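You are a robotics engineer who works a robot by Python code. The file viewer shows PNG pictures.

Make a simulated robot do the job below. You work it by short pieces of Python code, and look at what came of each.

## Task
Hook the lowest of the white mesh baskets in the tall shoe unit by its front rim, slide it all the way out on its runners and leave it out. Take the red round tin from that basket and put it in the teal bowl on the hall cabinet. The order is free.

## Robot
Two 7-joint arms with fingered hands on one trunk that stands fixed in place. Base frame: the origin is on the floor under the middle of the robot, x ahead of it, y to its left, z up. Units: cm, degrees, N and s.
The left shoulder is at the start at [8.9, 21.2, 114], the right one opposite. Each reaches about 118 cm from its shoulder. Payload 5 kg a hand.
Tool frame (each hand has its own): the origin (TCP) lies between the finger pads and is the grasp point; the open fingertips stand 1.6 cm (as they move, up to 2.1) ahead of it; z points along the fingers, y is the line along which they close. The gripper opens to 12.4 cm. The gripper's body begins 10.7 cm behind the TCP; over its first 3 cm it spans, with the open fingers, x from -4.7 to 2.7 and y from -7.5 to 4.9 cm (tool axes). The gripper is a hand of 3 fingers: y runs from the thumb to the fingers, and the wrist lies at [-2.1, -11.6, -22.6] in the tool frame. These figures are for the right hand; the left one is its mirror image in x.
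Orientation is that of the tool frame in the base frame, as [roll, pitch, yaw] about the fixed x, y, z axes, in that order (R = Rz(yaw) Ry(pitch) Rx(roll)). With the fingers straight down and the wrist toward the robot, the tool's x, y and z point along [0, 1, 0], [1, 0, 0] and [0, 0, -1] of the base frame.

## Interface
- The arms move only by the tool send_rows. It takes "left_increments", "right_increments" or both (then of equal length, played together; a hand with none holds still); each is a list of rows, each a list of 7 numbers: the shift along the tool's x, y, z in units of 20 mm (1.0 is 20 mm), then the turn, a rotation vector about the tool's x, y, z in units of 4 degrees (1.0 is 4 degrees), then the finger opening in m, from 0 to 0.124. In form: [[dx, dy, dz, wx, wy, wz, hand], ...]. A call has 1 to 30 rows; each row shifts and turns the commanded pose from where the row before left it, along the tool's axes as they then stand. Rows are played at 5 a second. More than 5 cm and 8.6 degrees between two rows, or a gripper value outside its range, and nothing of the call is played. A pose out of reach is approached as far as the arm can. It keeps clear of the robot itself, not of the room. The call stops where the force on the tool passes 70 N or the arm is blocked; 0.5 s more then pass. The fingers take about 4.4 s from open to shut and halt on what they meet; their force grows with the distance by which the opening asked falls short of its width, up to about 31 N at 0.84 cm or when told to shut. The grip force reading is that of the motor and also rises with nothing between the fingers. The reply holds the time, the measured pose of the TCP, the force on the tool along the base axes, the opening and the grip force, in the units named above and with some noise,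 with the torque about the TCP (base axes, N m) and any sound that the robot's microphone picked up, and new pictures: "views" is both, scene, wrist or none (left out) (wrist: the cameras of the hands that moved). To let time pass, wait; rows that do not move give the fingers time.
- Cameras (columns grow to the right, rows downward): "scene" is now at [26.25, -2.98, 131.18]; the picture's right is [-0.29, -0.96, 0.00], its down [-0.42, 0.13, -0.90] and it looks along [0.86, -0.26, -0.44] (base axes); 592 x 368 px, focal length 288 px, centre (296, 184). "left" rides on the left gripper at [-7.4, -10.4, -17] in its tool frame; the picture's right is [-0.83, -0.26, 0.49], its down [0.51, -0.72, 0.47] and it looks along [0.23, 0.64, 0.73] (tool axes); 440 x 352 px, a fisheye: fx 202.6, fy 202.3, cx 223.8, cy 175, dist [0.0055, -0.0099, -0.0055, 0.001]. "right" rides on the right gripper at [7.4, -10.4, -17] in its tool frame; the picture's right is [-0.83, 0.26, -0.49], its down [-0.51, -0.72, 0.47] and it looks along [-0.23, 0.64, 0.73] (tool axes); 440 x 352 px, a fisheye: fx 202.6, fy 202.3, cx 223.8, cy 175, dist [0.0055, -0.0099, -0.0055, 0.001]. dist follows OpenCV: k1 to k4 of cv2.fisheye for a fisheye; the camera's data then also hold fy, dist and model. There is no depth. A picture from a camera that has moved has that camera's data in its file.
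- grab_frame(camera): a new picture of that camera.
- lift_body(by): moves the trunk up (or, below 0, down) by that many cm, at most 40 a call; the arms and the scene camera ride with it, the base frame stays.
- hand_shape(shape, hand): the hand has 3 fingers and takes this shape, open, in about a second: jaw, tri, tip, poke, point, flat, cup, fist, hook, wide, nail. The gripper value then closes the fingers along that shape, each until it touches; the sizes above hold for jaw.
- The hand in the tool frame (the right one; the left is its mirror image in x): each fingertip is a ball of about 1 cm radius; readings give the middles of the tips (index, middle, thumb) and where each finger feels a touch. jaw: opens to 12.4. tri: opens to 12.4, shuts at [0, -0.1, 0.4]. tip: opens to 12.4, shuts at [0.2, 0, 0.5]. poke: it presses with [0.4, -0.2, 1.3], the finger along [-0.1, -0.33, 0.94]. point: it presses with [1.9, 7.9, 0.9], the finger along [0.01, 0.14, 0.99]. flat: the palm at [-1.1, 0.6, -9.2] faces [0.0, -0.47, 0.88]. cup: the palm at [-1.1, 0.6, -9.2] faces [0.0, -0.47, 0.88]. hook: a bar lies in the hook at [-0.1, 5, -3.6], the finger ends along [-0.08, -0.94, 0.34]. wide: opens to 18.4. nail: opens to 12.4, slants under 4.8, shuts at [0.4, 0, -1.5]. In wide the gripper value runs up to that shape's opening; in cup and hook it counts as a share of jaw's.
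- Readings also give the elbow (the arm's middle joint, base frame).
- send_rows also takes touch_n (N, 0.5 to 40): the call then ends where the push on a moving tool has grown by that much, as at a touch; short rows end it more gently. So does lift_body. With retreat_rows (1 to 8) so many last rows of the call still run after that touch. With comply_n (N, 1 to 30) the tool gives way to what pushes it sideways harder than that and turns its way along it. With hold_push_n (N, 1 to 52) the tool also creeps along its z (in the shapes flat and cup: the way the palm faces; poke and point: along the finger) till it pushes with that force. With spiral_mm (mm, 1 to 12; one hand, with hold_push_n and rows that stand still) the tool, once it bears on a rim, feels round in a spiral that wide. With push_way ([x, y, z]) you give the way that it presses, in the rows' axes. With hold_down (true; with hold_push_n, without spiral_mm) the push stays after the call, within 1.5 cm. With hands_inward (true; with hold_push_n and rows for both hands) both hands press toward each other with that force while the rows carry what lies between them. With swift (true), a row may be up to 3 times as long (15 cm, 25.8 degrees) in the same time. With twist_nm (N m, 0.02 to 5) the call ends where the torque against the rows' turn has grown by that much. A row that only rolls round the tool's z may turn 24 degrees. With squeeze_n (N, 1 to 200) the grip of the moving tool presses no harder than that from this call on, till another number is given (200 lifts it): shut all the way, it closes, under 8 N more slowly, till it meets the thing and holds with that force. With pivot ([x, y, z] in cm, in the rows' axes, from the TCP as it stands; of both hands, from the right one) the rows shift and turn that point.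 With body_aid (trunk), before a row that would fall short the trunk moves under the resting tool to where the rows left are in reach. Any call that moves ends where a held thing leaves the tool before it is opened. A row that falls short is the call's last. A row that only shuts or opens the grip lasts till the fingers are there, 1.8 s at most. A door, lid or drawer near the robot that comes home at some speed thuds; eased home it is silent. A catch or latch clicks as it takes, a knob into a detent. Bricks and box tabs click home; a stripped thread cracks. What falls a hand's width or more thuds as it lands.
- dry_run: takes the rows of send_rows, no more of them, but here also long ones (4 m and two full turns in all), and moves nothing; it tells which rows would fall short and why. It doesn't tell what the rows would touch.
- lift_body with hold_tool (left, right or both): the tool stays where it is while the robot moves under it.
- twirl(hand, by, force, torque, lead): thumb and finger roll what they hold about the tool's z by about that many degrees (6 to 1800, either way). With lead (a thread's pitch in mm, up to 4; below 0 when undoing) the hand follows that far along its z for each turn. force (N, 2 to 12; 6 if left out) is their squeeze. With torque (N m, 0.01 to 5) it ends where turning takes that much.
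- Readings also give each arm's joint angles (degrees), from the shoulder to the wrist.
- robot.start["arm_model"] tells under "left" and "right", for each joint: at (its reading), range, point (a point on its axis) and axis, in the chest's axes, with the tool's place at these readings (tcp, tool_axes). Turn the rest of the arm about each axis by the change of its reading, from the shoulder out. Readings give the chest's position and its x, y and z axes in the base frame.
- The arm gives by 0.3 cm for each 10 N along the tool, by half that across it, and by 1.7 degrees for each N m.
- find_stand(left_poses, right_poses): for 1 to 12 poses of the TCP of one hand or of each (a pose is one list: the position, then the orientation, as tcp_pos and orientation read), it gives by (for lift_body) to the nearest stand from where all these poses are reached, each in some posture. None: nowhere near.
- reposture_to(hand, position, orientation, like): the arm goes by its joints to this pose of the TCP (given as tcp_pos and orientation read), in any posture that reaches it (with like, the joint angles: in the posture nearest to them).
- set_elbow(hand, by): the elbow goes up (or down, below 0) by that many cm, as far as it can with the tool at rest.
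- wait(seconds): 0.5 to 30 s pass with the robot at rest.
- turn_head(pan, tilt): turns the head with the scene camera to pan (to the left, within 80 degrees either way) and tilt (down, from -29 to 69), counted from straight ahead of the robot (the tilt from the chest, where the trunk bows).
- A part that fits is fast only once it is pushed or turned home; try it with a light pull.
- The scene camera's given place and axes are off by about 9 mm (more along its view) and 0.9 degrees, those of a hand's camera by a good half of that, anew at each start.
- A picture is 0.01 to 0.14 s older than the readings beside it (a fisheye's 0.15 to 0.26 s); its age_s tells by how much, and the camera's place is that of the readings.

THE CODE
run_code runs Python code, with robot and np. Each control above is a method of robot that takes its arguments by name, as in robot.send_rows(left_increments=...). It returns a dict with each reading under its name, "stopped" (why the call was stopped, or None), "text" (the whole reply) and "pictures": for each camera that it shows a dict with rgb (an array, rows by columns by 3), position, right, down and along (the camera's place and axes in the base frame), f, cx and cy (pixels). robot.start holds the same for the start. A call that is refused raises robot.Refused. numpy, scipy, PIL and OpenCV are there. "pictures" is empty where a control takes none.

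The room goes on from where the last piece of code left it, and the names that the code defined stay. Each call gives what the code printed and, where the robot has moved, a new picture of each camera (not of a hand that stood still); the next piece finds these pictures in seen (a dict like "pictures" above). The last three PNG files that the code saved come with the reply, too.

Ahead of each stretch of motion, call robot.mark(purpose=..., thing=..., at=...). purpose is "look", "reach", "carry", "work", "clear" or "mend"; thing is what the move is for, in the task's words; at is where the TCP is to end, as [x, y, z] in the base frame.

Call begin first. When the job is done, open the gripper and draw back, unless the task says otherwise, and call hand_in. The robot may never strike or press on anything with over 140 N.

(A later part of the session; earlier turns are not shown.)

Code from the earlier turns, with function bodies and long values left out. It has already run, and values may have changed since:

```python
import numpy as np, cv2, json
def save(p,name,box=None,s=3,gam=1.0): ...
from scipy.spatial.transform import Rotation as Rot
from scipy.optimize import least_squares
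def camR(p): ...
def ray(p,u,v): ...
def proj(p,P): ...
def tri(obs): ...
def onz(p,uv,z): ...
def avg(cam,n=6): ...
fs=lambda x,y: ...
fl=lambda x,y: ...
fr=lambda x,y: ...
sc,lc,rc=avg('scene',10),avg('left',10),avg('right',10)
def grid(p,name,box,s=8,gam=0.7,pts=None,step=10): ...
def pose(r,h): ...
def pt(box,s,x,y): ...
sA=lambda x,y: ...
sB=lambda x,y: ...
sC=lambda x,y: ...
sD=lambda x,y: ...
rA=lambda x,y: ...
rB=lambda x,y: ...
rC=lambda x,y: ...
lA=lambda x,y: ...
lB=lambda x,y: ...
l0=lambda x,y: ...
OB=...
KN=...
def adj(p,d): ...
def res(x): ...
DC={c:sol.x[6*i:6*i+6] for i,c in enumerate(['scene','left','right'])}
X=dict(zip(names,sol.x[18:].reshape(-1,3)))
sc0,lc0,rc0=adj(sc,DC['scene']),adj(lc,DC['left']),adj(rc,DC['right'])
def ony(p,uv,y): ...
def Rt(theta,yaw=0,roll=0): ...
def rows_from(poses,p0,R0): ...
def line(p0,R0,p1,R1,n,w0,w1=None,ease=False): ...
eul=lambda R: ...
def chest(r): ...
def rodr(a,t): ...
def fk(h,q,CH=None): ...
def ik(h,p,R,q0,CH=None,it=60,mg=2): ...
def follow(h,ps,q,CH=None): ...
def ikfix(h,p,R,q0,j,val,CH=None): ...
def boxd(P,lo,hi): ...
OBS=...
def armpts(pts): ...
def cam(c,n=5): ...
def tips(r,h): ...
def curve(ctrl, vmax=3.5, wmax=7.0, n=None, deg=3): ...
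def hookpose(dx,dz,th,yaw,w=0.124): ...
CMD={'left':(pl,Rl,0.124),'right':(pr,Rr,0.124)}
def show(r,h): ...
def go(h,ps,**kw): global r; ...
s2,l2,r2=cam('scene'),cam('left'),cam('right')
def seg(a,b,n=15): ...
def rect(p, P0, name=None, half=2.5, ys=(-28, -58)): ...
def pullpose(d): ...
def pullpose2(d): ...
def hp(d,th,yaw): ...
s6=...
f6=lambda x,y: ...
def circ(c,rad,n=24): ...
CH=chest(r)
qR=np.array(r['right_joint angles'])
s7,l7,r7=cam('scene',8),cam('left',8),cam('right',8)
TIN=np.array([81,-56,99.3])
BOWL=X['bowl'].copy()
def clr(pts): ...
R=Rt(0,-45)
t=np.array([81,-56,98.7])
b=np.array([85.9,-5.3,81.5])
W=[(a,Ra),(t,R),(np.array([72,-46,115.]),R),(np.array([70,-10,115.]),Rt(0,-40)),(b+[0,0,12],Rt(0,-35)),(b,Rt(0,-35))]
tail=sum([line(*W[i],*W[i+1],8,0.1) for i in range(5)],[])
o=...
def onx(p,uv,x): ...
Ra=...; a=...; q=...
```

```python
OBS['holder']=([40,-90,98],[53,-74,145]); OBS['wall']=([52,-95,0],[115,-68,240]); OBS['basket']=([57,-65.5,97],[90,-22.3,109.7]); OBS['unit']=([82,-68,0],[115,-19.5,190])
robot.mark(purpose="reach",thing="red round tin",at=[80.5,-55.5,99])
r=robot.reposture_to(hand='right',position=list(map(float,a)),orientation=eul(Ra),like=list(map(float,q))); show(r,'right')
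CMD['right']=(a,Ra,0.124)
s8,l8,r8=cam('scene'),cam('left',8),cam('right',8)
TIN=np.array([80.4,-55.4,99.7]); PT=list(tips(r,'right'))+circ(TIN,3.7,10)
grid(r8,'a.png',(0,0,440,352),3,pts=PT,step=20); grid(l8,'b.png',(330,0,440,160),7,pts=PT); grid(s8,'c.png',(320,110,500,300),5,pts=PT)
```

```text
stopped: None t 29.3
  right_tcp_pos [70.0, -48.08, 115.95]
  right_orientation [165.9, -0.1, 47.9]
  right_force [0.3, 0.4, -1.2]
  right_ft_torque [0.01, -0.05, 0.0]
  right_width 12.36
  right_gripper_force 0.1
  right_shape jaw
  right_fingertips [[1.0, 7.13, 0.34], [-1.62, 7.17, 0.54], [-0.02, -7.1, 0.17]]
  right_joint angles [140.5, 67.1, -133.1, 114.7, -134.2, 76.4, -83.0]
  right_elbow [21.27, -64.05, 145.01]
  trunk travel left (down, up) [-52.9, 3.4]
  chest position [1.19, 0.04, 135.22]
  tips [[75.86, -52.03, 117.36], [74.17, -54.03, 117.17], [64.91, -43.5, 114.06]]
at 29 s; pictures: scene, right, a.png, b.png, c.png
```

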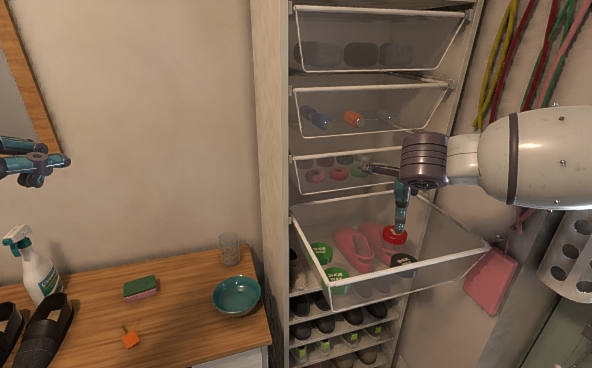

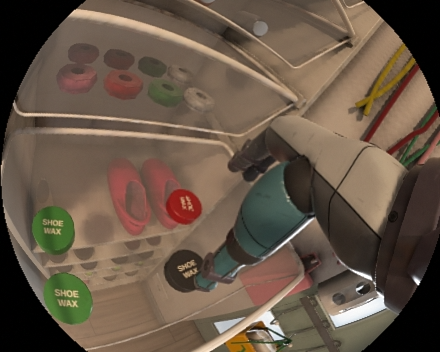

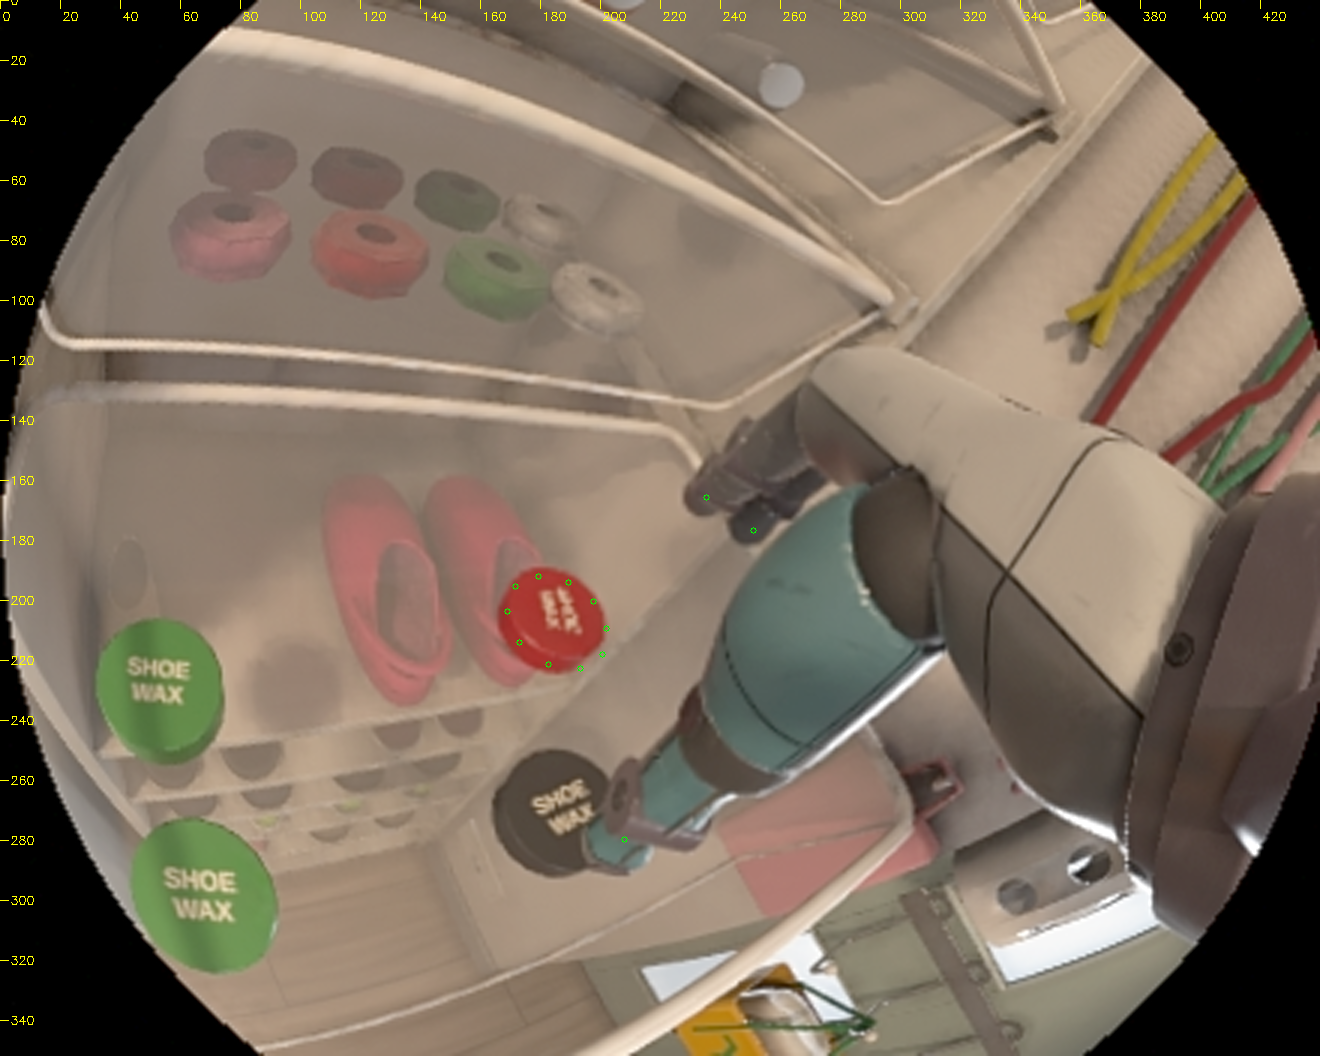

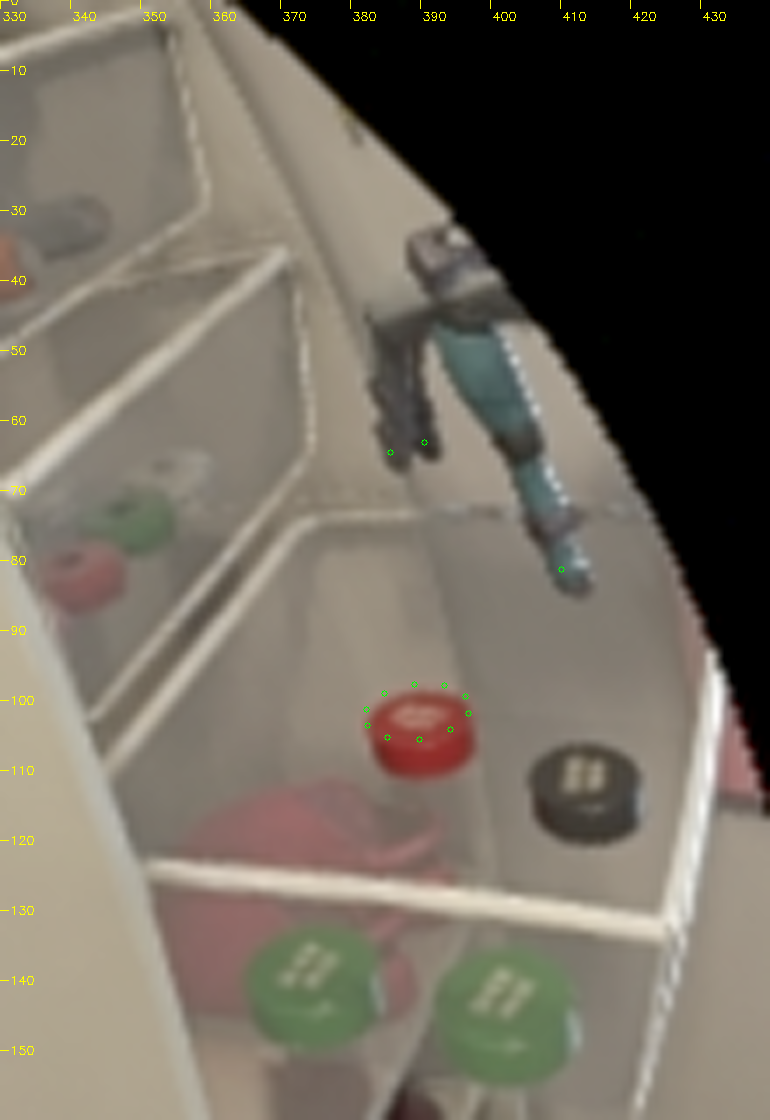

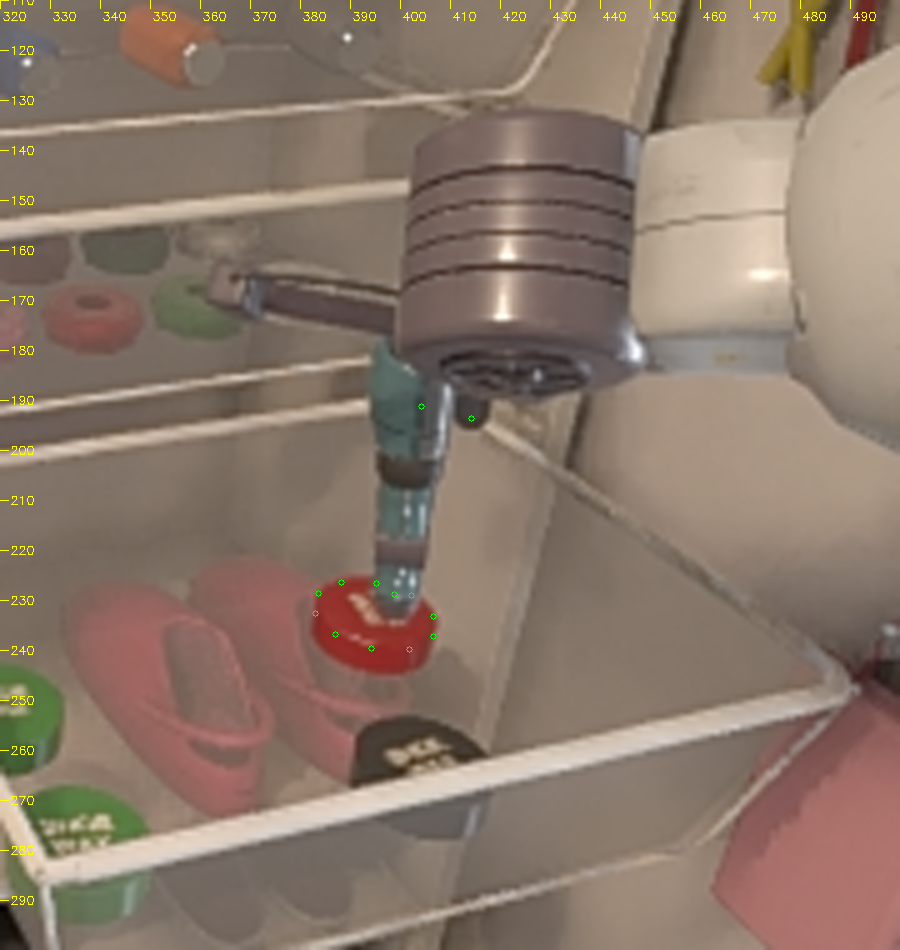

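```python
def unadj(p,d):
    q=dict(p); R=camR(p)@Rot.from_rotvec(np.radians(d[3:])).as_matrix().T
    q['position']=np.array(p['position'])-R@d[:3]; q['right'],q['down'],q['along']=R.T; return q
KC={'s':'scene','l':'left','r':'right'}
V={'s':sc,'l':lc,'r':rc}
for k,p in dict(l2=l2,s6=s6,s7=s7,l7=l7,s8=s8,l8=l8,r8=r8).items(): V[k]=unadj(p,DC[KC[k[0]]])
g3=lambda x,y:(x/3,y/3); l8f=lambda x,y:pt((330,0),7,x,y); s8f=lambda x,y:pt((320,110),5,x,y); s7f=lambda x,y:pt((340,0),3,x,y); l7f=lambda x,y:pt((300,60),6,x,y)
O2={k:dict(v) for k,v in OB.items() if k not in('rimR','red')}
O2['rimL']['l2']=g3(412,727); O2['botL']['l2']=g3(603,910); O2['botR']['l2']=g3(1236,548); O2['rim2R'].update(l2=g3(953,60),r8=g3(890,300),l8=l8f(285,255),s7=s7f(280,430))
O2['bot3R'].update(r8=g3(886,203),l8=l8f(207,208),s8=s8f(515,91)); O2['bot2L'].update(r8=g3(62,342)); O2['bot3L']['l2']=g3(360,351)
O2['bot2R']={'s':sB(520,414),'l2':g3(1048,240),'r8':g3(720,405),'l8':l8f(310,455),'s7':s7f(218,537)}
O2['ringG'].update(r8=g3(465,185)); O2['ringW'].update(r8=g3(549,210))
O2['greenF']={'r8':g3(202,895),'l8':l8f(507,990),'s6':f6(333,490)}
O2['greenB']={'r8':g3(158,681),'l8':l8f(313,969),'s6':f6(235,386)}
O2['blackO']={'r8':g3(564,808),'l8':l8f(585,776),'s6':f6(683,435)}
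O2['BR']={'r8':g3(672,432),'l8':l8f(303,521),'s6':f6(662,123),'s7':s7f(205,568)}
O2['botFR']={'s6':f6(975,514),'s8':s8f(690,850),'r8':g3(738,858)}
O2['bowl']['l7']=l7f(215,927)
O2['leash']={'s':sD(1112,52),'r8':g3(1097,345),'s7':s7f(424,382)}
T8=tips(r,'right')
KN2=KN+[(T8[0],{'l8':l8f(397,459)},1),(T8[1],{'l8':l8f(427,449),'s8':s8f(471,414)},1),(T8[2],{'l8':l8f(573,579),'s8':s8f(397,597)},1)]
def outline(p,box):
    im=cv2.resize(p['rgb'][box[1]:box[3],box[0]:box[2]],None,fx=6,fy=6,interpolation=cv2.INTER_CUBIC).astype(float)
    g=im[...,1]; c=g[g<np.percentile(g,12)].mean(); bg=np.percentile(g,70)
    m=((g<(c+bg)/2)&(im[...,0]>1.35*g)).astype(np.uint8)
    cs,_=cv2.findContours(m,cv2.RETR_EXTERNAL,cv2.CHAIN_APPROX_NONE); c=max(cs,key=cv2.contourArea)[:,0]
    return (c+0.5)/6+box[:2]
DIRS=np.array([[np.cos(a),np.sin(a)] for a in np.linspace(0,2*np.pi,16,endpoint=False)])
SIL={k:(outline(V[k],b)@DIRS.T).max(0) for k,b in dict(s6=(408,168,453,197),s7=(377,219,413,250),l8=(378,94,402,116),r8=(158,182,210,232)).items()}
n2=list(O2); X0=np.array([tri([(adj(V[c],DC[KC[c[0]]]),np.array(uv)) for c,uv in O2[n].items()])[0] for n in n2]); vk=list(V)
def projN(p,P):
    c=(P-p['position'])@camR(p)
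    if p.get('model')=='fisheye':
        rr=np.hypot(c[:,0],c[:,1]); t=np.arctan2(rr,c[:,2]); k=p['dist']; td=t*(1+k[0]*t**2+k[1]*t**4+k[2]*t**6+k[3]*t**8)
        return np.c_[p['cx']+p['f']*td*c[:,0]/rr,p['cy']+p['fy']*td*c[:,1]/rr]
    return np.c_[p['cx']+p['f']*c[:,0]/c[:,2],p['cy']+p['f']*c[:,1]/c[:,2]]
UC=np.array(circ([0,0,0],1,48))
def res2(x):
    D={c:x[6*i:6*i+6] for i,c in enumerate('slr')}; tn=x[18:23]; E=x[23:23+3*len(vk)].reshape(-1,3)
    C={k:adj(V[k],D[k[0]]+np.r_[0,0,0,E[i]]) for i,k in enumerate(vk)}
    X=dict(zip(n2,x[23+3*len(vk):].reshape(-1,3))); r=list(E.ravel()/0.12)
    for n in n2:
        for c,uv in O2[n].items(): r+=list((proj(C[c],X[n])-uv)/0.8)
    for P,o,w in KN2:
        for c,uv in o.items(): r+=list((proj(C[c],P)-uv)/(0.7+C[c]['f']*0.2/np.linalg.norm(P-C[c]['position'])))
    cy=np.vstack([tn[:3]+UC*(tn[3]-0.1),tn[:3]+UC*tn[3]-[0,0,0.15],tn[:3]+UC*tn[3]-[0,0,tn[4]-0.15],tn[:3]+UC*(tn[3]-0.1)-[0,0,tn[4]]])
    for k,s in SIL.items(): r+=list(((projN(C[k],cy)@DIRS.T).max(0)-s)/0.8)
    r+=list(D['s']/[.55,.55,.8,.55,.55,.55])+list(D['l']/[.32,.32,.5,.32,.32,.32])+list(D['r']/[.32,.32,.5,.32,.32,.32])
    for a,b in [('botL','botR'),('rim2L','rim2R'),('bot3L','bot3R'),('bot2L','bot2R'),('cabFR','cabBR'),('botR','botFR'),('green','greenF'),('black','blackO')]: r.append((X[a][2]-X[b][2])/0.15)
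    for a,b in [('rimL','rim2L'),('botL','bot2L'),('botL','bot3L'),('botR','bot3R'),('botR','bot2R')]: r+=list((X[a][:2]-X[b][:2])/0.25)
    return np.array(r)
sol=least_squares(res2,np.r_[DC['scene'],DC['left'],DC['right'],80.7,-55.6,99.5,3.7,2.2,np.zeros(3*len(vk)),X0.ravel()],loss='soft_l1',max_nfev=15)
print(np.sqrt(np.mean(sol.fun**2)),sol.x[:18].reshape(3,6),'\ntin',sol.x[18:23])
X2=dict(zip(n2,sol.x[23+3*len(vk):].reshape(-1,3)))
for n in X2: print(n,X2[n])
```

```text
0.5050138971473619 [[ 0.37 -0.34  1.08 -0.28  0.08 -0.54]
 [-0.05  0.04  1.43  0.29 -0.67 -0.33]
 [ 0.2  -0.02 -0.49 -0.29 -0.41 -0.02]] 
tin [ 81.15 -55.84  99.43   3.71   2.37]
rimL [ 82.77 -22.82 109.09]
botL [ 85.63 -25.99  96.93]
botR [ 85.57 -62.18  96.95]
rim2L [ 82.78 -22.77 127.25]
rim2R [ 83.33 -65.34 127.23]
bot2L [ 85.58 -26.01 115.16]
bot3L [ 85.58 -25.9  131.67]
bot3R [ 85.58 -62.22 131.66]
black [ 93.39 -50.42  99.32]
green [ 93.33 -29.7   99.45]
bowl [86.17 -5.32 82.17]
cabFR [ 70.7  -13.11  78.43]
cabBR [115.1  -12.65  78.44]
orange [81.61 24.7  78.74]
sponge [102.55  26.09  79.06]
capB [ 89.15 -34.04 133.41]
capO [ 89.27 -43.95 133.4 ]
ringG [104.03 -47.76 117.58]
ringW [103.93 -54.77 117.58]
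shelfR [ 81.96 -65.96  82.24]
wallfoot [ 51.18 -69.62   3.43]
bot2R [ 85.6  -62.2  115.24]
greenF [ 68.39 -29.8   99.48]
greenB [ 79.36 -29.62  99.38]
blackO [ 68.28 -50.29  99.31]
BR [ 89.34 -64.58 109.41]
botFR [ 60.67 -62.21  96.98]
leash [ 73.29 -69.18 134.19]
at 29 s; pictures: none, as the robot has not moved
```

```python
DC={c:sol.x[6*i:6*i+6] for i,c in enumerate(['scene','left','right'])}
TIN=sol.x[18:21].copy(); Rg=Rt(0,-45)
G=TIN+Rg@np.array([0.2,-0.15,0]); G[2]=99.1
above=(G+[-0.35,0.35,3.7],Rt(5,-45),0.09)
ps=curve([CMD['right'],(np.array([74.5,-51.5,109.5]),Rt(13,-44),0.10),(above[0]+[-1.6,1.1,1.9],Rt(9,-45),0.09),above],vmax=2.6)
HB=np.array([[2,8.3,-5.5],[2.7,4.9,-10.7],[2.7,3,-13],[2.7,-2,-17],[9.4,-8.4,-17],[-4.7,4.9,-10.7],[-2.6,8.3,-5.5]])
def upper(P): # clearance to the basket above (x-z plane)
    A=np.array([85.5,115.05]);B=np.array([82.7,127.3]);Q=P[:,[0,2]];t=np.clip((Q-A)@(B-A)/((B-A)@(B-A)),0,1); return np.linalg.norm(Q-A-t[:,None]*(B-A),axis=1)
for p,R,w in ps+[(G,Rg,0.09)]: print(p,round(w,3),upper(p+HB@R.T)[:5],(p+HB@R.T)[:,0].max().round(1),(p+HB@R.T)[:,1].min().round(1))
d=robot.dry_run(right_increments=rows_from(ps+[(G,Rg,0.09)],*CMD['right'][:2])); print(d['text'])
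```

```text
[ 70.43 -48.33 115.38] 0.122 [ 6.81  8.84 10.7  15.47 15.24] 76.8 -54.8
[ 71.32 -49.   114.15] 0.117 [ 6.22  8.07  9.67 14.24 14.06] 77.7 -55.5
[ 72.68 -49.98 112.34] 0.111 [ 5.29  7.06  8.35 12.46 12.39] 79.0 -56.5
[ 74.09 -50.95 110.55] 0.106 [ 4.29  5.98  7.23 10.81 10.88] 80.5 -57.6
[ 75.55 -51.91 108.8 ] 0.101 [3.23 4.83 6.03 9.37 9.52] 82.0 -58.7
[ 77.04 -52.86 107.06] 0.097 [2.21 3.6  4.76 8.   8.07] 83.6 -59.8
[ 78.56 -53.8  105.35] 0.093 [3.03 2.31 3.41 6.53 6.53] 85.2 -60.8
[ 79.71 -54.51 104.08] 0.091 [4.59 1.29 2.33 5.35 5.3 ] 86.5 -61.7
[ 80.47 -54.99 103.23] 0.09 [5.8  0.81 1.58 4.52 4.43] 87.3 -62.3
[ 80.84 -55.24 102.8 ] 0.09 [6.46 1.16 1.19 4.07 3.97] 87.8 -62.6
[ 81.19 -55.59  99.1 ] 0.09 [10.86  5.36  2.96  3.49  3.28] 88.5 -63.3
every row is in reach
right fingertips at the last pose, as now bent (base frame): [[86.9, -60.0, 98.7], [85.2, -61.8, 98.6], [76.1, -50.5, 98.9]]
at 29 s; pictures: scene
```

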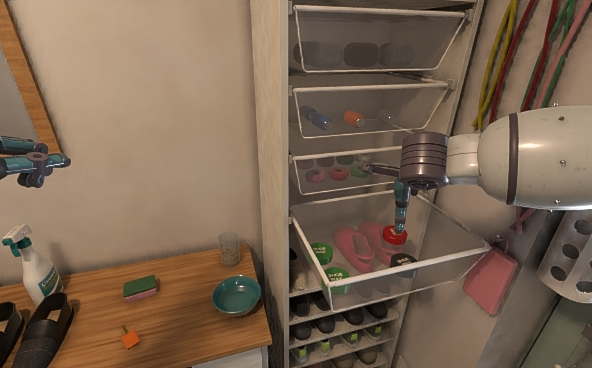

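```python
above=(G+[-0.6,0.45,2.5],Rt(8,-45),0.09)
ps=curve([CMD['right'],(np.array([74,-51.3,108.5]),Rt(14,-44),0.095),(above[0]+[-2.2,1.4,1.4],Rt(11,-45),0.09),above],vmax=2.6)
print([upper(p+HB@R.T).min().round(1) for p,R,w in ps])
robot.mark(purpose="reach",thing="red round tin",at=list(map(float,G)))
go('right',ps)
s9,l9,r9=cam('scene'),cam('left',8),cam('right',8)
PT=list(tips(r,'right'))+circ(TIN,3.7,12)
grid(r9,'a.png',(140,100,340,310),5,pts=PT); grid(l9,'b.png',(340,30,440,130),9,pts=PT); grid(s9,'c.png',(350,150,450,270),7,pts=PT)
```

```text
[np.float64(6.9), np.float64(6.5), np.float64(5.9), np.float64(5.2), np.float64(4.5), np.float64(3.6), np.float64(3.5), np.float64(3.2), np.float64(2.3), np.float64(2.2), np.float64(2.2)]
stopped: None t 32.0
  right_tcp_pos [80.54, -55.22, 101.67]
  right_orientation [172.1, 0.0, 45.1]
  right_force [0.2, 0.2, -0.3]
  right_ft_torque [-0.02, -0.02, -0.02]
  right_width 8.75
  right_gripper_force 0.0
  right_shape jaw
  right_fingertips [[0.83, 5.4, 0.53], [-1.51, 5.5, 0.53], [-0.04, -5.45, 0.27]]
  right_joint angles [117.8, 58.8, -124.9, 87.7, -131.4, 60.2, -86.6]
  right_elbow [30.25, -60.57, 139.14]
  right joints allow a turn about the tool's z of [130.0, -50.0]
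  trunk travel left (down, up) [-52.9, 3.4]
  chest position [1.23, 0.06, 135.25]
  tips [[84.97, -58.46, 101.89], [83.38, -60.19, 101.9], [76.71, -51.46, 100.65]]
at 32 s; pictures: scene, right, a.png, b.png, c.png
```

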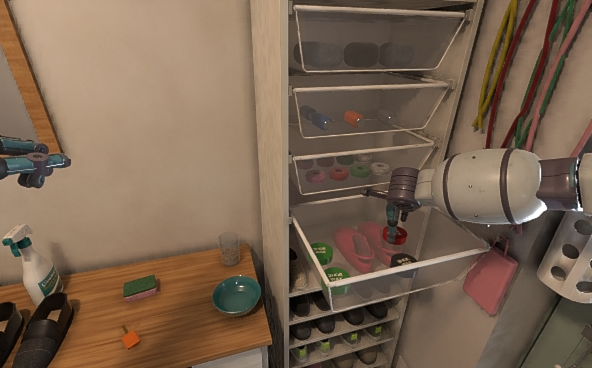

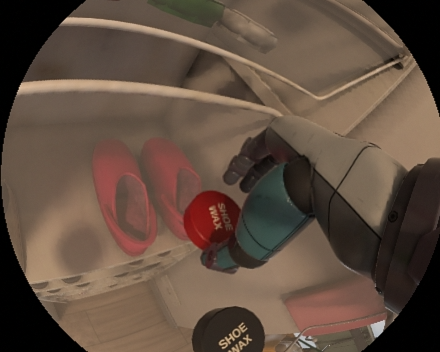

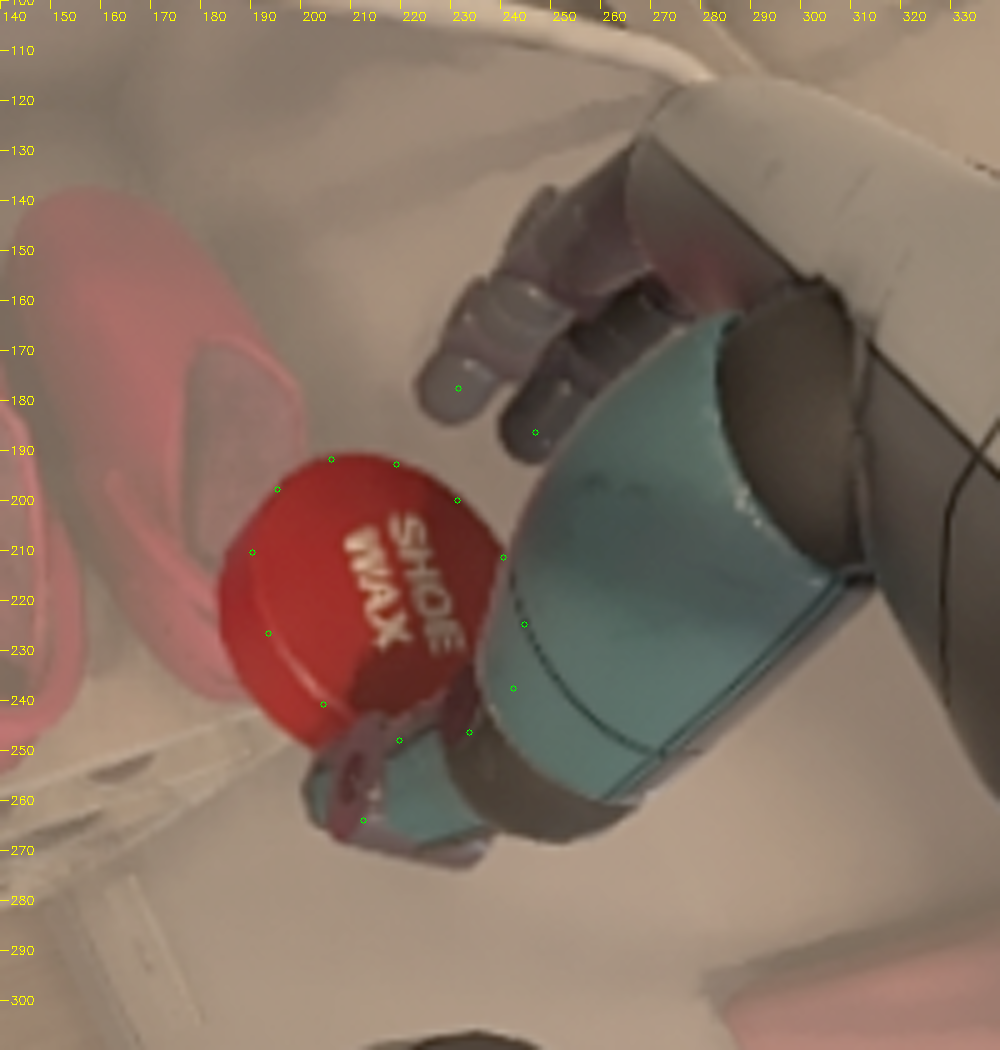

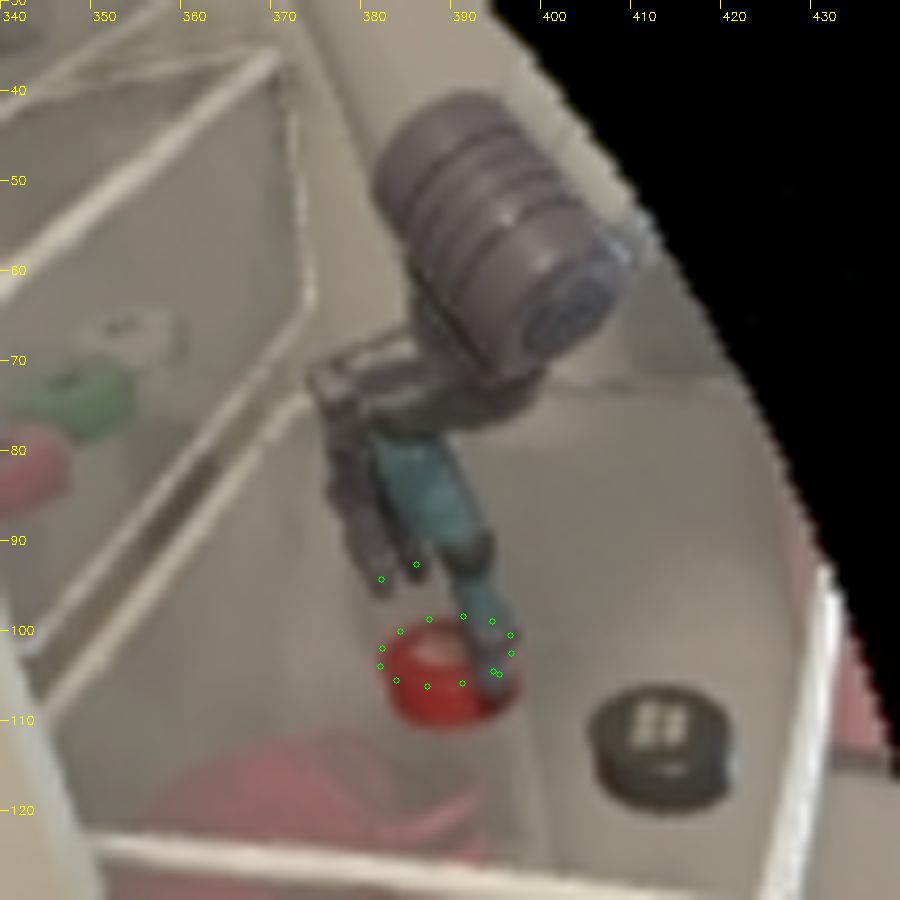

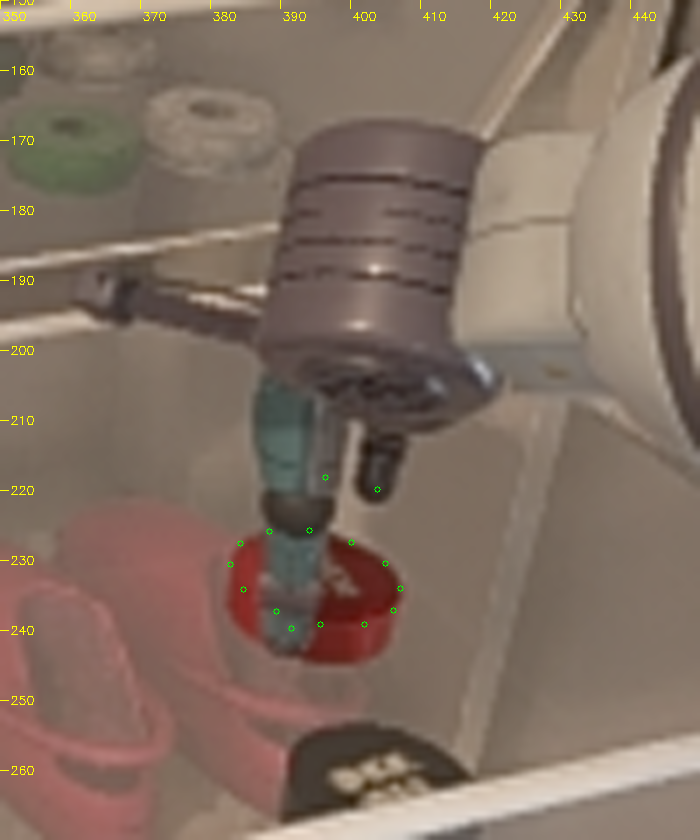

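```python
G=TIN+Rg@np.array([0.2,-0.1,0]); G[2]=98.85
ps=[(G+[-0.35,0.3,2.1],Rt(6,-45),0.09),(G+[-0.1,0.1,1.3],Rt(3.5,-45),0.09),(G+[0,0,0.55],Rt(1.8,-45),0.09),(G,Rt(1,-45),0.09)]
go('right',ps,touch_n=3)
if r['stopped'] is None:
    go('right',[(G,Rt(1,-45),0.06)]*3,squeeze_n=14)
l10,r10=cam('left',8),cam('right',8)
PT=list(tips(r,'right'))+circ(TIN,3.7,12)
grid(r10,'a.png',(140,100,340,310),5,pts=PT); grid(l10,'b.png',(350,60,430,130),10,pts=PT)
```

```text
stopped: None t 33.6
  right_tcp_pos [81.2, -55.6, 98.92]
  right_orientation [179.0, 0.1, 45.0]
  right_force [0.3, 0.8, 0.3]
  right_ft_torque [0.01, 0.0, 0.04]
  right_width 8.83
  right_gripper_force 0.0
  right_shape jaw
  right_fingertips [[0.78, 5.55, 0.43], [-1.51, 5.5, 0.53], [-0.02, -5.6, 0.28]]
  right_joint angles [113.5, 57.5, -120.7, 81.2, -122.6, 58.0, -94.9]
  right_elbow [31.25, -59.92, 137.33]
  right joints allow a turn about the tool's z of [100.0, -50.0]
  trunk travel left (down, up) [-52.9, 3.4]
  chest position [1.23, -0.02, 135.22]
  tips [[85.68, -58.98, 98.59], [84.03, -60.56, 98.49], [77.23, -51.66, 98.54]]
stopped: None t 35.0
  right_tcp_pos [81.19, -55.6, 98.91]
  right_orientation [179.0, 0.1, 45.0]
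  right_force [0.5, -0.2, -0.8]
  right_mean force [-0.01, 0.05, -0.07]
  right_ft_torque [0.0, 0.0, -0.02]
  right_width 6.77
  right_gripper_force 14.3
  right_shape jaw
  right_fingertips [[0.92, 4.3, 0.54], [-1.59, 4.38, 0.49], [0.04, -4.49, 0.42]]
  right_touch [[0.78, 3.73, 0.5], [-1.48, 3.66, 0.48], [-0.06, -3.73, 0.45]]
  right_joint angles [113.5, 57.5, -120.7, 81.2, -122.5, 58.0, -94.9]
  right_elbow [31.25, -59.92, 137.33]
  right joints allow a turn about the tool's z of [100.0, -50.0]
  trunk travel left (down, up) [-52.9, 3.4]
  chest position [1.21, -0.02, 135.22]
  tips [[84.89, -58.0, 98.44], [83.17, -59.83, 98.5], [78.05, -52.4, 98.41]]
at 35 s; pictures: scene, right, a.png, b.png
```

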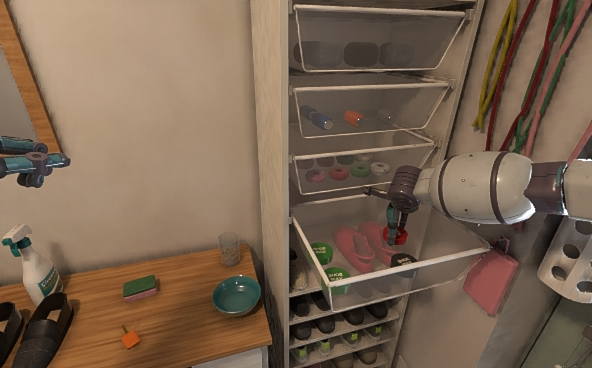

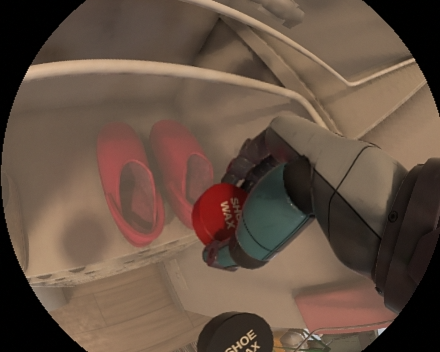

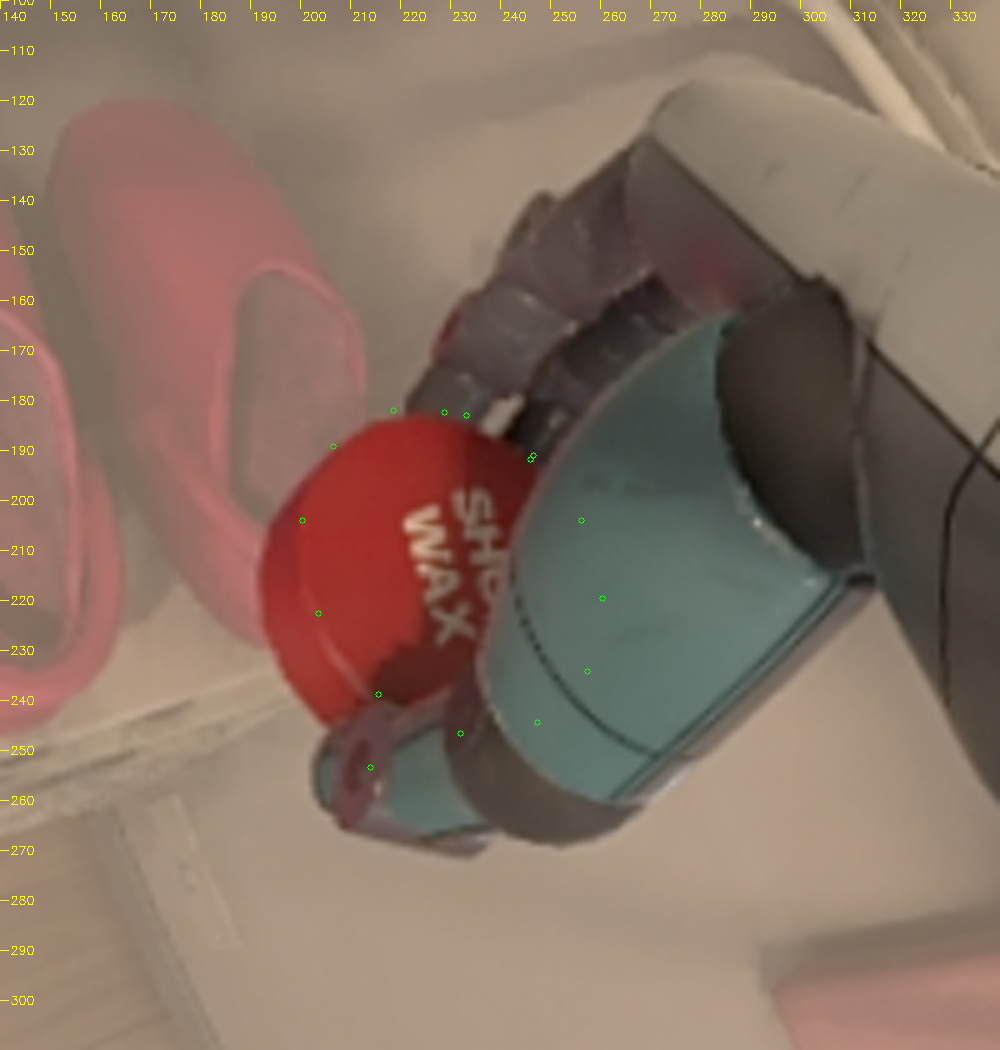

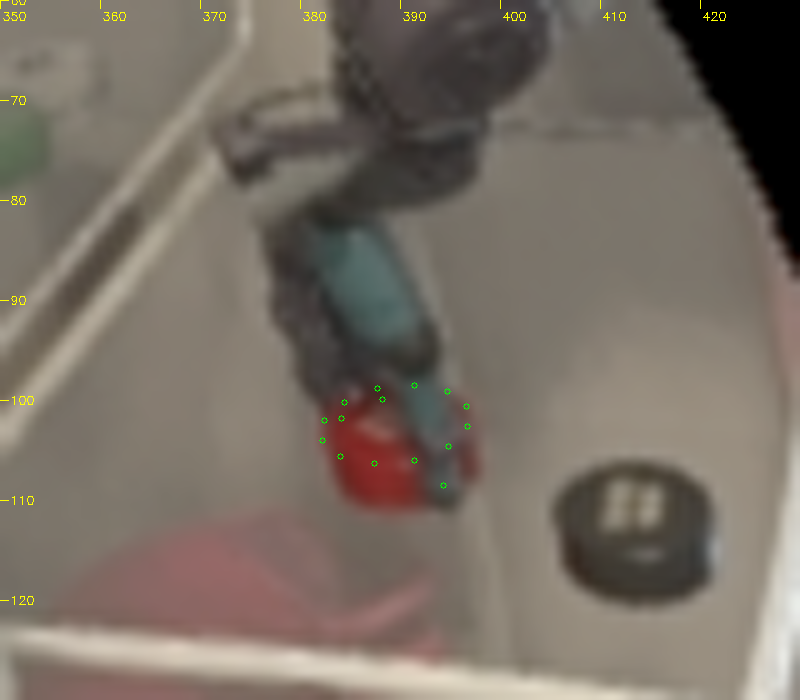

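```python
CH=chest(r); qR=np.array(r['right_joint angles']); BOWL=X2['bowl']
chk=follow('right',line(a,Ra,*above[:2],10,0)+line(*above[:2],G,Rt(1,-45),3,0),np.array([140.5,67.1,-133.1,114.7,-134.2,76.4,-83.0]),CH); print('model',chk[-1][0],'real',qR)
w=0.06
def carry(end,yaw):
    return curve([(G,Rt(1,-45),w),(G+[-0.7,0.5,2.5],Rt(3,-45),w),(np.array([74,-51,105.]),Rt(5,-45),w),(np.array([71,-42,116.]),Rt(4,-45),w),(np.array([70.5,-24,117.5]),Rt(3,-45),w),(np.array([71.5,-8,115.5]),Rt(2,yaw),w),(end,Rt(1,yaw),w)],vmax=3.6)
for yaw in (-45,-35):
    end=np.array([80,-5.5,104.]); ps=carry(end,yaw)
    allp=ps+line(end,Rt(1,yaw),np.array([86.2,-5.2,90]),Rt(1,yaw),4,w)+line(np.array([86.2,-5.2,90]),Rt(1,yaw),np.array([86.2,-5.2,81]),Rt(1,yaw),3,w)
    for i,((p,R,_),o) in enumerate(zip(allp,follow('right',allp,qR,CH))):
        if yaw==-45 or i>=len(ps)-1: print(p.round(1),upper(p+HB@R.T).min().round(1),boxd(p+HB@R.T,[82,-21.5,0],[115,-19.5,190]).min().round(1),o[0].round(0),round(o[1],1),o[2][3].round(0),clr(o[2])['basket'])
    print(robot.dry_run(right_increments=rows_from(allp[-30:],*CMD['right'][:2]))['text'])
    for q3 in (-120,-130,-140): 
        o=ikfix('right',allp[-1][0],Rt(1,yaw),[105,5,q3,67,-110,55,-60],2,q3,CH); print(o[0].round(0),round(o[1],1),o[2][3].round(0),clr(o[2]))
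```

```text
model [ 120.56   54.34 -133.     80.99 -118.48   53.18  -91.41] real [ 113.5   57.5 -120.7   81.2 -122.5   58.   -94.9]
[ 80.8 -55.3  99.9] 2.3 20.9 [ 114.   58. -121.   83. -124.   59.  -94.] 0.0 [ 31. -60. 138.] 15.5
[ 79.4 -54.4 101.6] 2.5 19.8 [ 116.   60. -121.   87. -126.   62.  -92.] 0.0 [ 30. -61. 138.] 16.8
[ 77.2 -52.6 103.7] 3.4 18.4 [ 119.   62. -121.   94. -128.   66.  -89.] 0.0 [ 28. -62. 139.] 18.4
[ 75.2 -50.7 105.8] 4.6 17.1 [ 121.   64. -121.   99. -129.   69.  -88.] 0.0 [ 27. -63. 140.] 20.2
[ 73.7 -48.5 108.1] 4.9 16.0 [ 123.   64. -120.  103. -128.   73.  -87.] 0.0 [ 26. -63. 141.] 22.2
[ 72.7 -46.2 110.5] 5.4 14.7 [ 125.   64. -119.  106. -127.   77.  -86.] 0.0 [ 26. -63. 141.] 24.4
[ 71.9 -43.5 112.7] 5.6 13.3 [ 127.   63. -118.  108. -125.   80.  -85.] 0.0 [ 27. -62. 142.] 26.4
[ 71.4 -40.5 114.4] 5.7 12.1 [ 128.   61. -117.  110. -123.   83.  -83.] 0.0 [ 28. -61. 143.] 28.0
[ 71.1 -37.2 115.6] 5.7 11.2 [ 128.   58. -116.  111. -122.   85.  -80.] 0.0 [ 29. -60. 144.] 29.2
[ 70.9 -33.7 116.3] 5.8 11.1 [ 128.   55. -115.  112. -120.   87.  -77.] 0.0 [ 31. -59. 145.] 29.9
[ 70.8 -30.2 116.7] 5.8 11.4 [ 128.   52. -114.  113. -119.   89.  -75.] 0.0 [ 33. -57. 146.] 30.4
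[ 70.8 -26.7 116.8] 5.8 8.9 [ 127.   49. -114.  112. -117.   91.  -72.] 0.0 [ 35. -55. 147.] 30.6
[ 70.8 -23.2 116.8] 5.7 6.8 [ 127.   45. -113.  112. -116.   92.  -69.] 0.0 [ 37. -53. 147.] 30.7
[ 71.  -19.7 116.5] 5.6 4.6 [ 126.   41. -112.  111. -115.   93.  -66.] 0.0 [ 39. -50. 147.] 30.7
[ 71.3 -16.2 116. ] 5.4 3.6 [ 125.   37. -111.  109. -114.   94.  -64.] 0.0 [ 41. -47. 147.] 30.7
[ 72.1 -13.  114.8] 4.8 3.5 [ 123.   33. -111.  107. -113.   94.  -63.] 0.0 [ 43. -45. 147.] 30.5
[ 73.4 -10.3 113. ] 4.0 5.0 [ 121.   30. -111.  103. -113.   93.  -62.] 0.0 [ 45. -42. 146.] 29.7
[ 75.1  -8.2 110.7] 2.9 4.7 [ 119.   27. -111.  100. -114.   92.  -61.] 0.0 [ 46. -40. 144.] 28.3
[ 77.   -6.8 108.1] 1.8 5.2 [ 117.   24. -112.   95. -115.   90.  -62.] 0.0 [ 47. -38. 143.] 26.7
[ 78.5  -6.  106.1] 1.4 5.8 [ 115.   22. -112.   92. -116.   88.  -62.] 0.0 [ 48. -36. 142.] 25.4
[ 79.5  -5.7 104.7] 0.7 6.2 [ 114.   21. -112.   89. -116.   87.  -63.] 0.0 [ 49. -35. 141.] 24.5
[ 80.   -5.5 104. ] 0.4 6.4 [ 113.   21. -112.   88. -117.   87.  -63.] 0.0 [ 49. -35. 140.] 24.0
[ 81.6  -5.4 100.5] 1.5 6.4 [ 110.   19. -113.   84. -118.   84.  -64.] 0.0 [ 49. -34. 138.] 21.5
[83.1 -5.4 97. ] 2.2 6.5 [ 108.   17. -114.   80. -119.   81.  -64.] 0.0 [ 50. -32. 136.] 19.1
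[84.6 -5.3 93.5] 4.6 6.6 [ 105.   15. -115.   75. -121.   79.  -65.] 0.0 [ 50. -31. 133.] 16.8
[86.2 -5.2 90. ] 8.1 6.7 [ 102.   13. -116.   69. -121.   76.  -66.] 0.0 [ 50. -29. 131.] 14.7
[86.2 -5.2 87. ] 11.1 6.7 [ 100.   12. -116.   67. -123.   74.  -66.] 0.0 [ 50. -28. 129.] 12.9
[86.2 -5.2 84. ] 14.1 6.7 [  97.   11. -117.   64. -124.   73.  -65.] 0.0 [ 50. -27. 127.] 11.3
[86.2 -5.2 81. ] 17.1 6.7 [  95.   10. -118.   62. -124.   71.  -65.] 0.0 [ 50. -26. 125.] 9.7
every row is in reach
right fingertips at the last pose, as now bent (base frame): [[89.9, -7.6, 80.6], [88.2, -9.5, 80.6], [83.0, -2.0, 80.5]]
[  96.    9. -120.   61. -123.   70.  -65.] 0.0 [ 50. -26. 126.] {'basket': 10.3, 'unit': 18.8, 'wall': 42.1, 'holder': 48.0, 'head': 30.4}
[ 100.    6. -130.   61. -115.   65.  -62.] 0.0 [ 51. -24. 129.] {'basket': 12.6, 'unit': 19.1, 'wall': 44.2, 'holder': 50.2, 'head': 30.4}
[ 104.    3. -140.   61. -106.   59.  -59.] 0.0 [ 51. -21. 132.] {'basket': 14.8, 'unit': 19.7, 'wall': 47.0, 'holder': 53.0, 'head': 30.2}
[ 80.   -5.5 104. ] 0.3 7.2 [ 113.   23. -113.   91. -120.   81.  -70.] 0.0 [ 48. -37. 140.] 23.4
[ 81.6  -5.4 100.5] 1.5 7.2 [ 111.   22. -114.   87. -121.   79.  -70.] 0.0 [ 49. -36. 138.] 20.8
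[83.1 -5.4 97. ] 2.9 7.3 [ 108.   20. -115.   83. -123.   76.  -71.] 0.0 [ 49. -34. 136.] 18.4
[84.6 -5.3 93.5] 4.7 7.4 [ 105.   18. -115.   78. -124.   73.  -72.] 0.0 [ 50. -33. 134.] 16.0
[86.2 -5.2 90. ] 8.1 7.5 [ 102.   16. -116.   73. -125.   71.  -73.] 0.0 [ 50. -31. 131.] 13.8
[86.2 -5.2 87. ] 11.1 7.5 [ 100.   15. -117.   71. -126.   69.  -72.] 0.0 [ 50. -30. 129.] 12.0
[86.2 -5.2 84. ] 14.1 7.5 [  98.   14. -117.   68. -127.   67.  -71.] 0.0 [ 50. -30. 128.] 10.3
[86.2 -5.2 81. ] 17.1 7.5 [  96.   13. -118.   65. -128.   65.  -71.] 0.0 [ 50. -29. 126.] 8.7
every row is in reach
right fingertips at the last pose, as now bent (base frame): [[90.3, -7.0, 80.6], [88.9, -9.1, 80.6], [82.5, -2.7, 80.5]]
[  97.   12. -120.   65. -127.   64.  -70.] 0.0 [ 50. -28. 126.] {'basket': 9.2, 'unit': 18.1, 'wall': 39.8, 'holder': 45.8, 'head': 30.4}
[ 101.    9. -130.   65. -120.   59.  -66.] 0.0 [ 51. -26. 130.] {'basket': 11.4, 'unit': 18.3, 'wall': 42.1, 'holder': 48.1, 'head': 30.4}
[ 105.    5. -140.   65. -112.   54.  -63.] 0.0 [ 51. -23. 133.] {'basket': 13.6, 'unit': 18.8, 'wall': 45.0, 'holder': 51.0, 'head': 30.2}
at 35 s; pictures: scene
```

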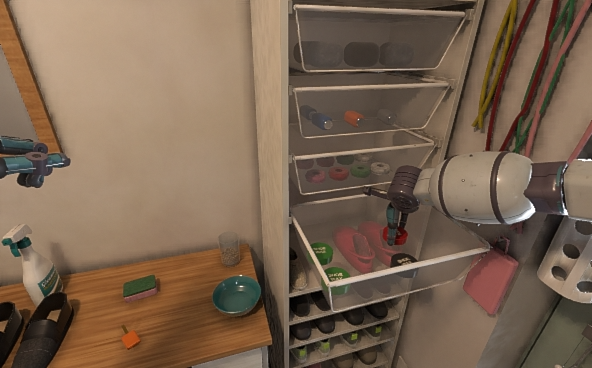

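```python
end=np.array([83.5,-5.0,97.])
ps=curve([(G,Rt(1,-45),w),(G+[-0.6,0.4,2.5],Rt(3,-45),w),(np.array([74,-51,105.]),Rt(5,-45),w),(np.array([70.5,-42,116.]),Rt(4,-45),w),(np.array([69.5,-24,117.]),Rt(3,-45),w),(np.array([70,-8,115.5]),Rt(2,-45),w),(np.array([78,-5,106.]),Rt(1,-45),w),(end,Rt(1,-45),w)],vmax=3.7)
d=robot.dry_run(right_increments=rows_from(ps,*CMD['right'][:2])); print(len(ps),d['text'])
print([p.round(0).tolist() for p,_,_ in ps])
if 'every row' in d['text']:
    robot.mark(purpose="carry",thing="red round tin",at=[86.2,-5.2,81.3])
    go('right',ps)
    s11,l11,r11=cam('scene'),cam('left',8),cam('right',8)
    PT=list(tips(r,'right'))+circ(BOWL,7.5,16)
    grid(r11,'a.png',(100,120,300,320),5,pts=PT); grid(l11,'b.png',(290,60,440,250),5,pts=PT)
```

```text
24 every row is in reach
right fingertips at the last pose, as now bent (base frame): [[87.2, -7.4, 96.6], [85.5, -9.3, 96.6], [80.3, -1.8, 96.5]]
[[81.0, -55.0, 100.0], [79.0, -54.0, 102.0], [77.0, -53.0, 104.0], [75.0, -51.0, 106.0], [73.0, -48.0, 108.0], [72.0, -46.0, 111.0], [71.0, -43.0, 113.0], [71.0, -40.0, 115.0], [70.0, -37.0, 116.0], [70.0, -33.0, 116.0], [70.0, -29.0, 117.0], [70.0, -26.0, 117.0], [70.0, -22.0, 117.0], [70.0, -19.0, 116.0], [70.0, -15.0, 116.0], [71.0, -12.0, 115.0], [73.0, -9.0, 113.0], [74.0, -7.0, 110.0], [77.0, -6.0, 107.0], [79.0, -5.0, 105.0], [81.0, -5.0, 102.0], [82.0, -5.0, 99.0], [83.0, -5.0, 98.0], [84.0, -5.0, 97.0]]
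stopped: None t 40.3
  right_tcp_pos [83.54, -5.19, 96.89]
  right_orientation [179.0, 0.0, 45.0]
  right_force [0.7, 0.1, 0.4]
  right_ft_torque [0.02, -0.01, -0.01]
  right_width 6.74
  right_gripper_force 14.0
  right_shape jaw
  right_fingertips [[0.92, 4.3, 0.54], [-1.59, 4.38, 0.49], [0.04, -4.49, 0.42]]
  right_touch [[0.65, 3.59, 0.46], [-1.44, 3.62, 0.51], [-0.07, -3.77, 0.43]]
  right_joint angles [107.0, 17.1, -113.4, 79.1, -119.9, 81.8, -64.9]
  right_elbow [49.8, -32.3, 135.18]
  right joints allow a turn about the tool's z of [90.0, -80.0]
  trunk travel left (down, up) [-52.9, 3.4]
  chest position [1.23, -0.02, 135.25]
  tips [[87.24, -7.59, 96.43], [85.52, -9.42, 96.48], [80.4, -1.99, 96.39]]
at 40 s; pictures: scene, right, a.png, b.png
```

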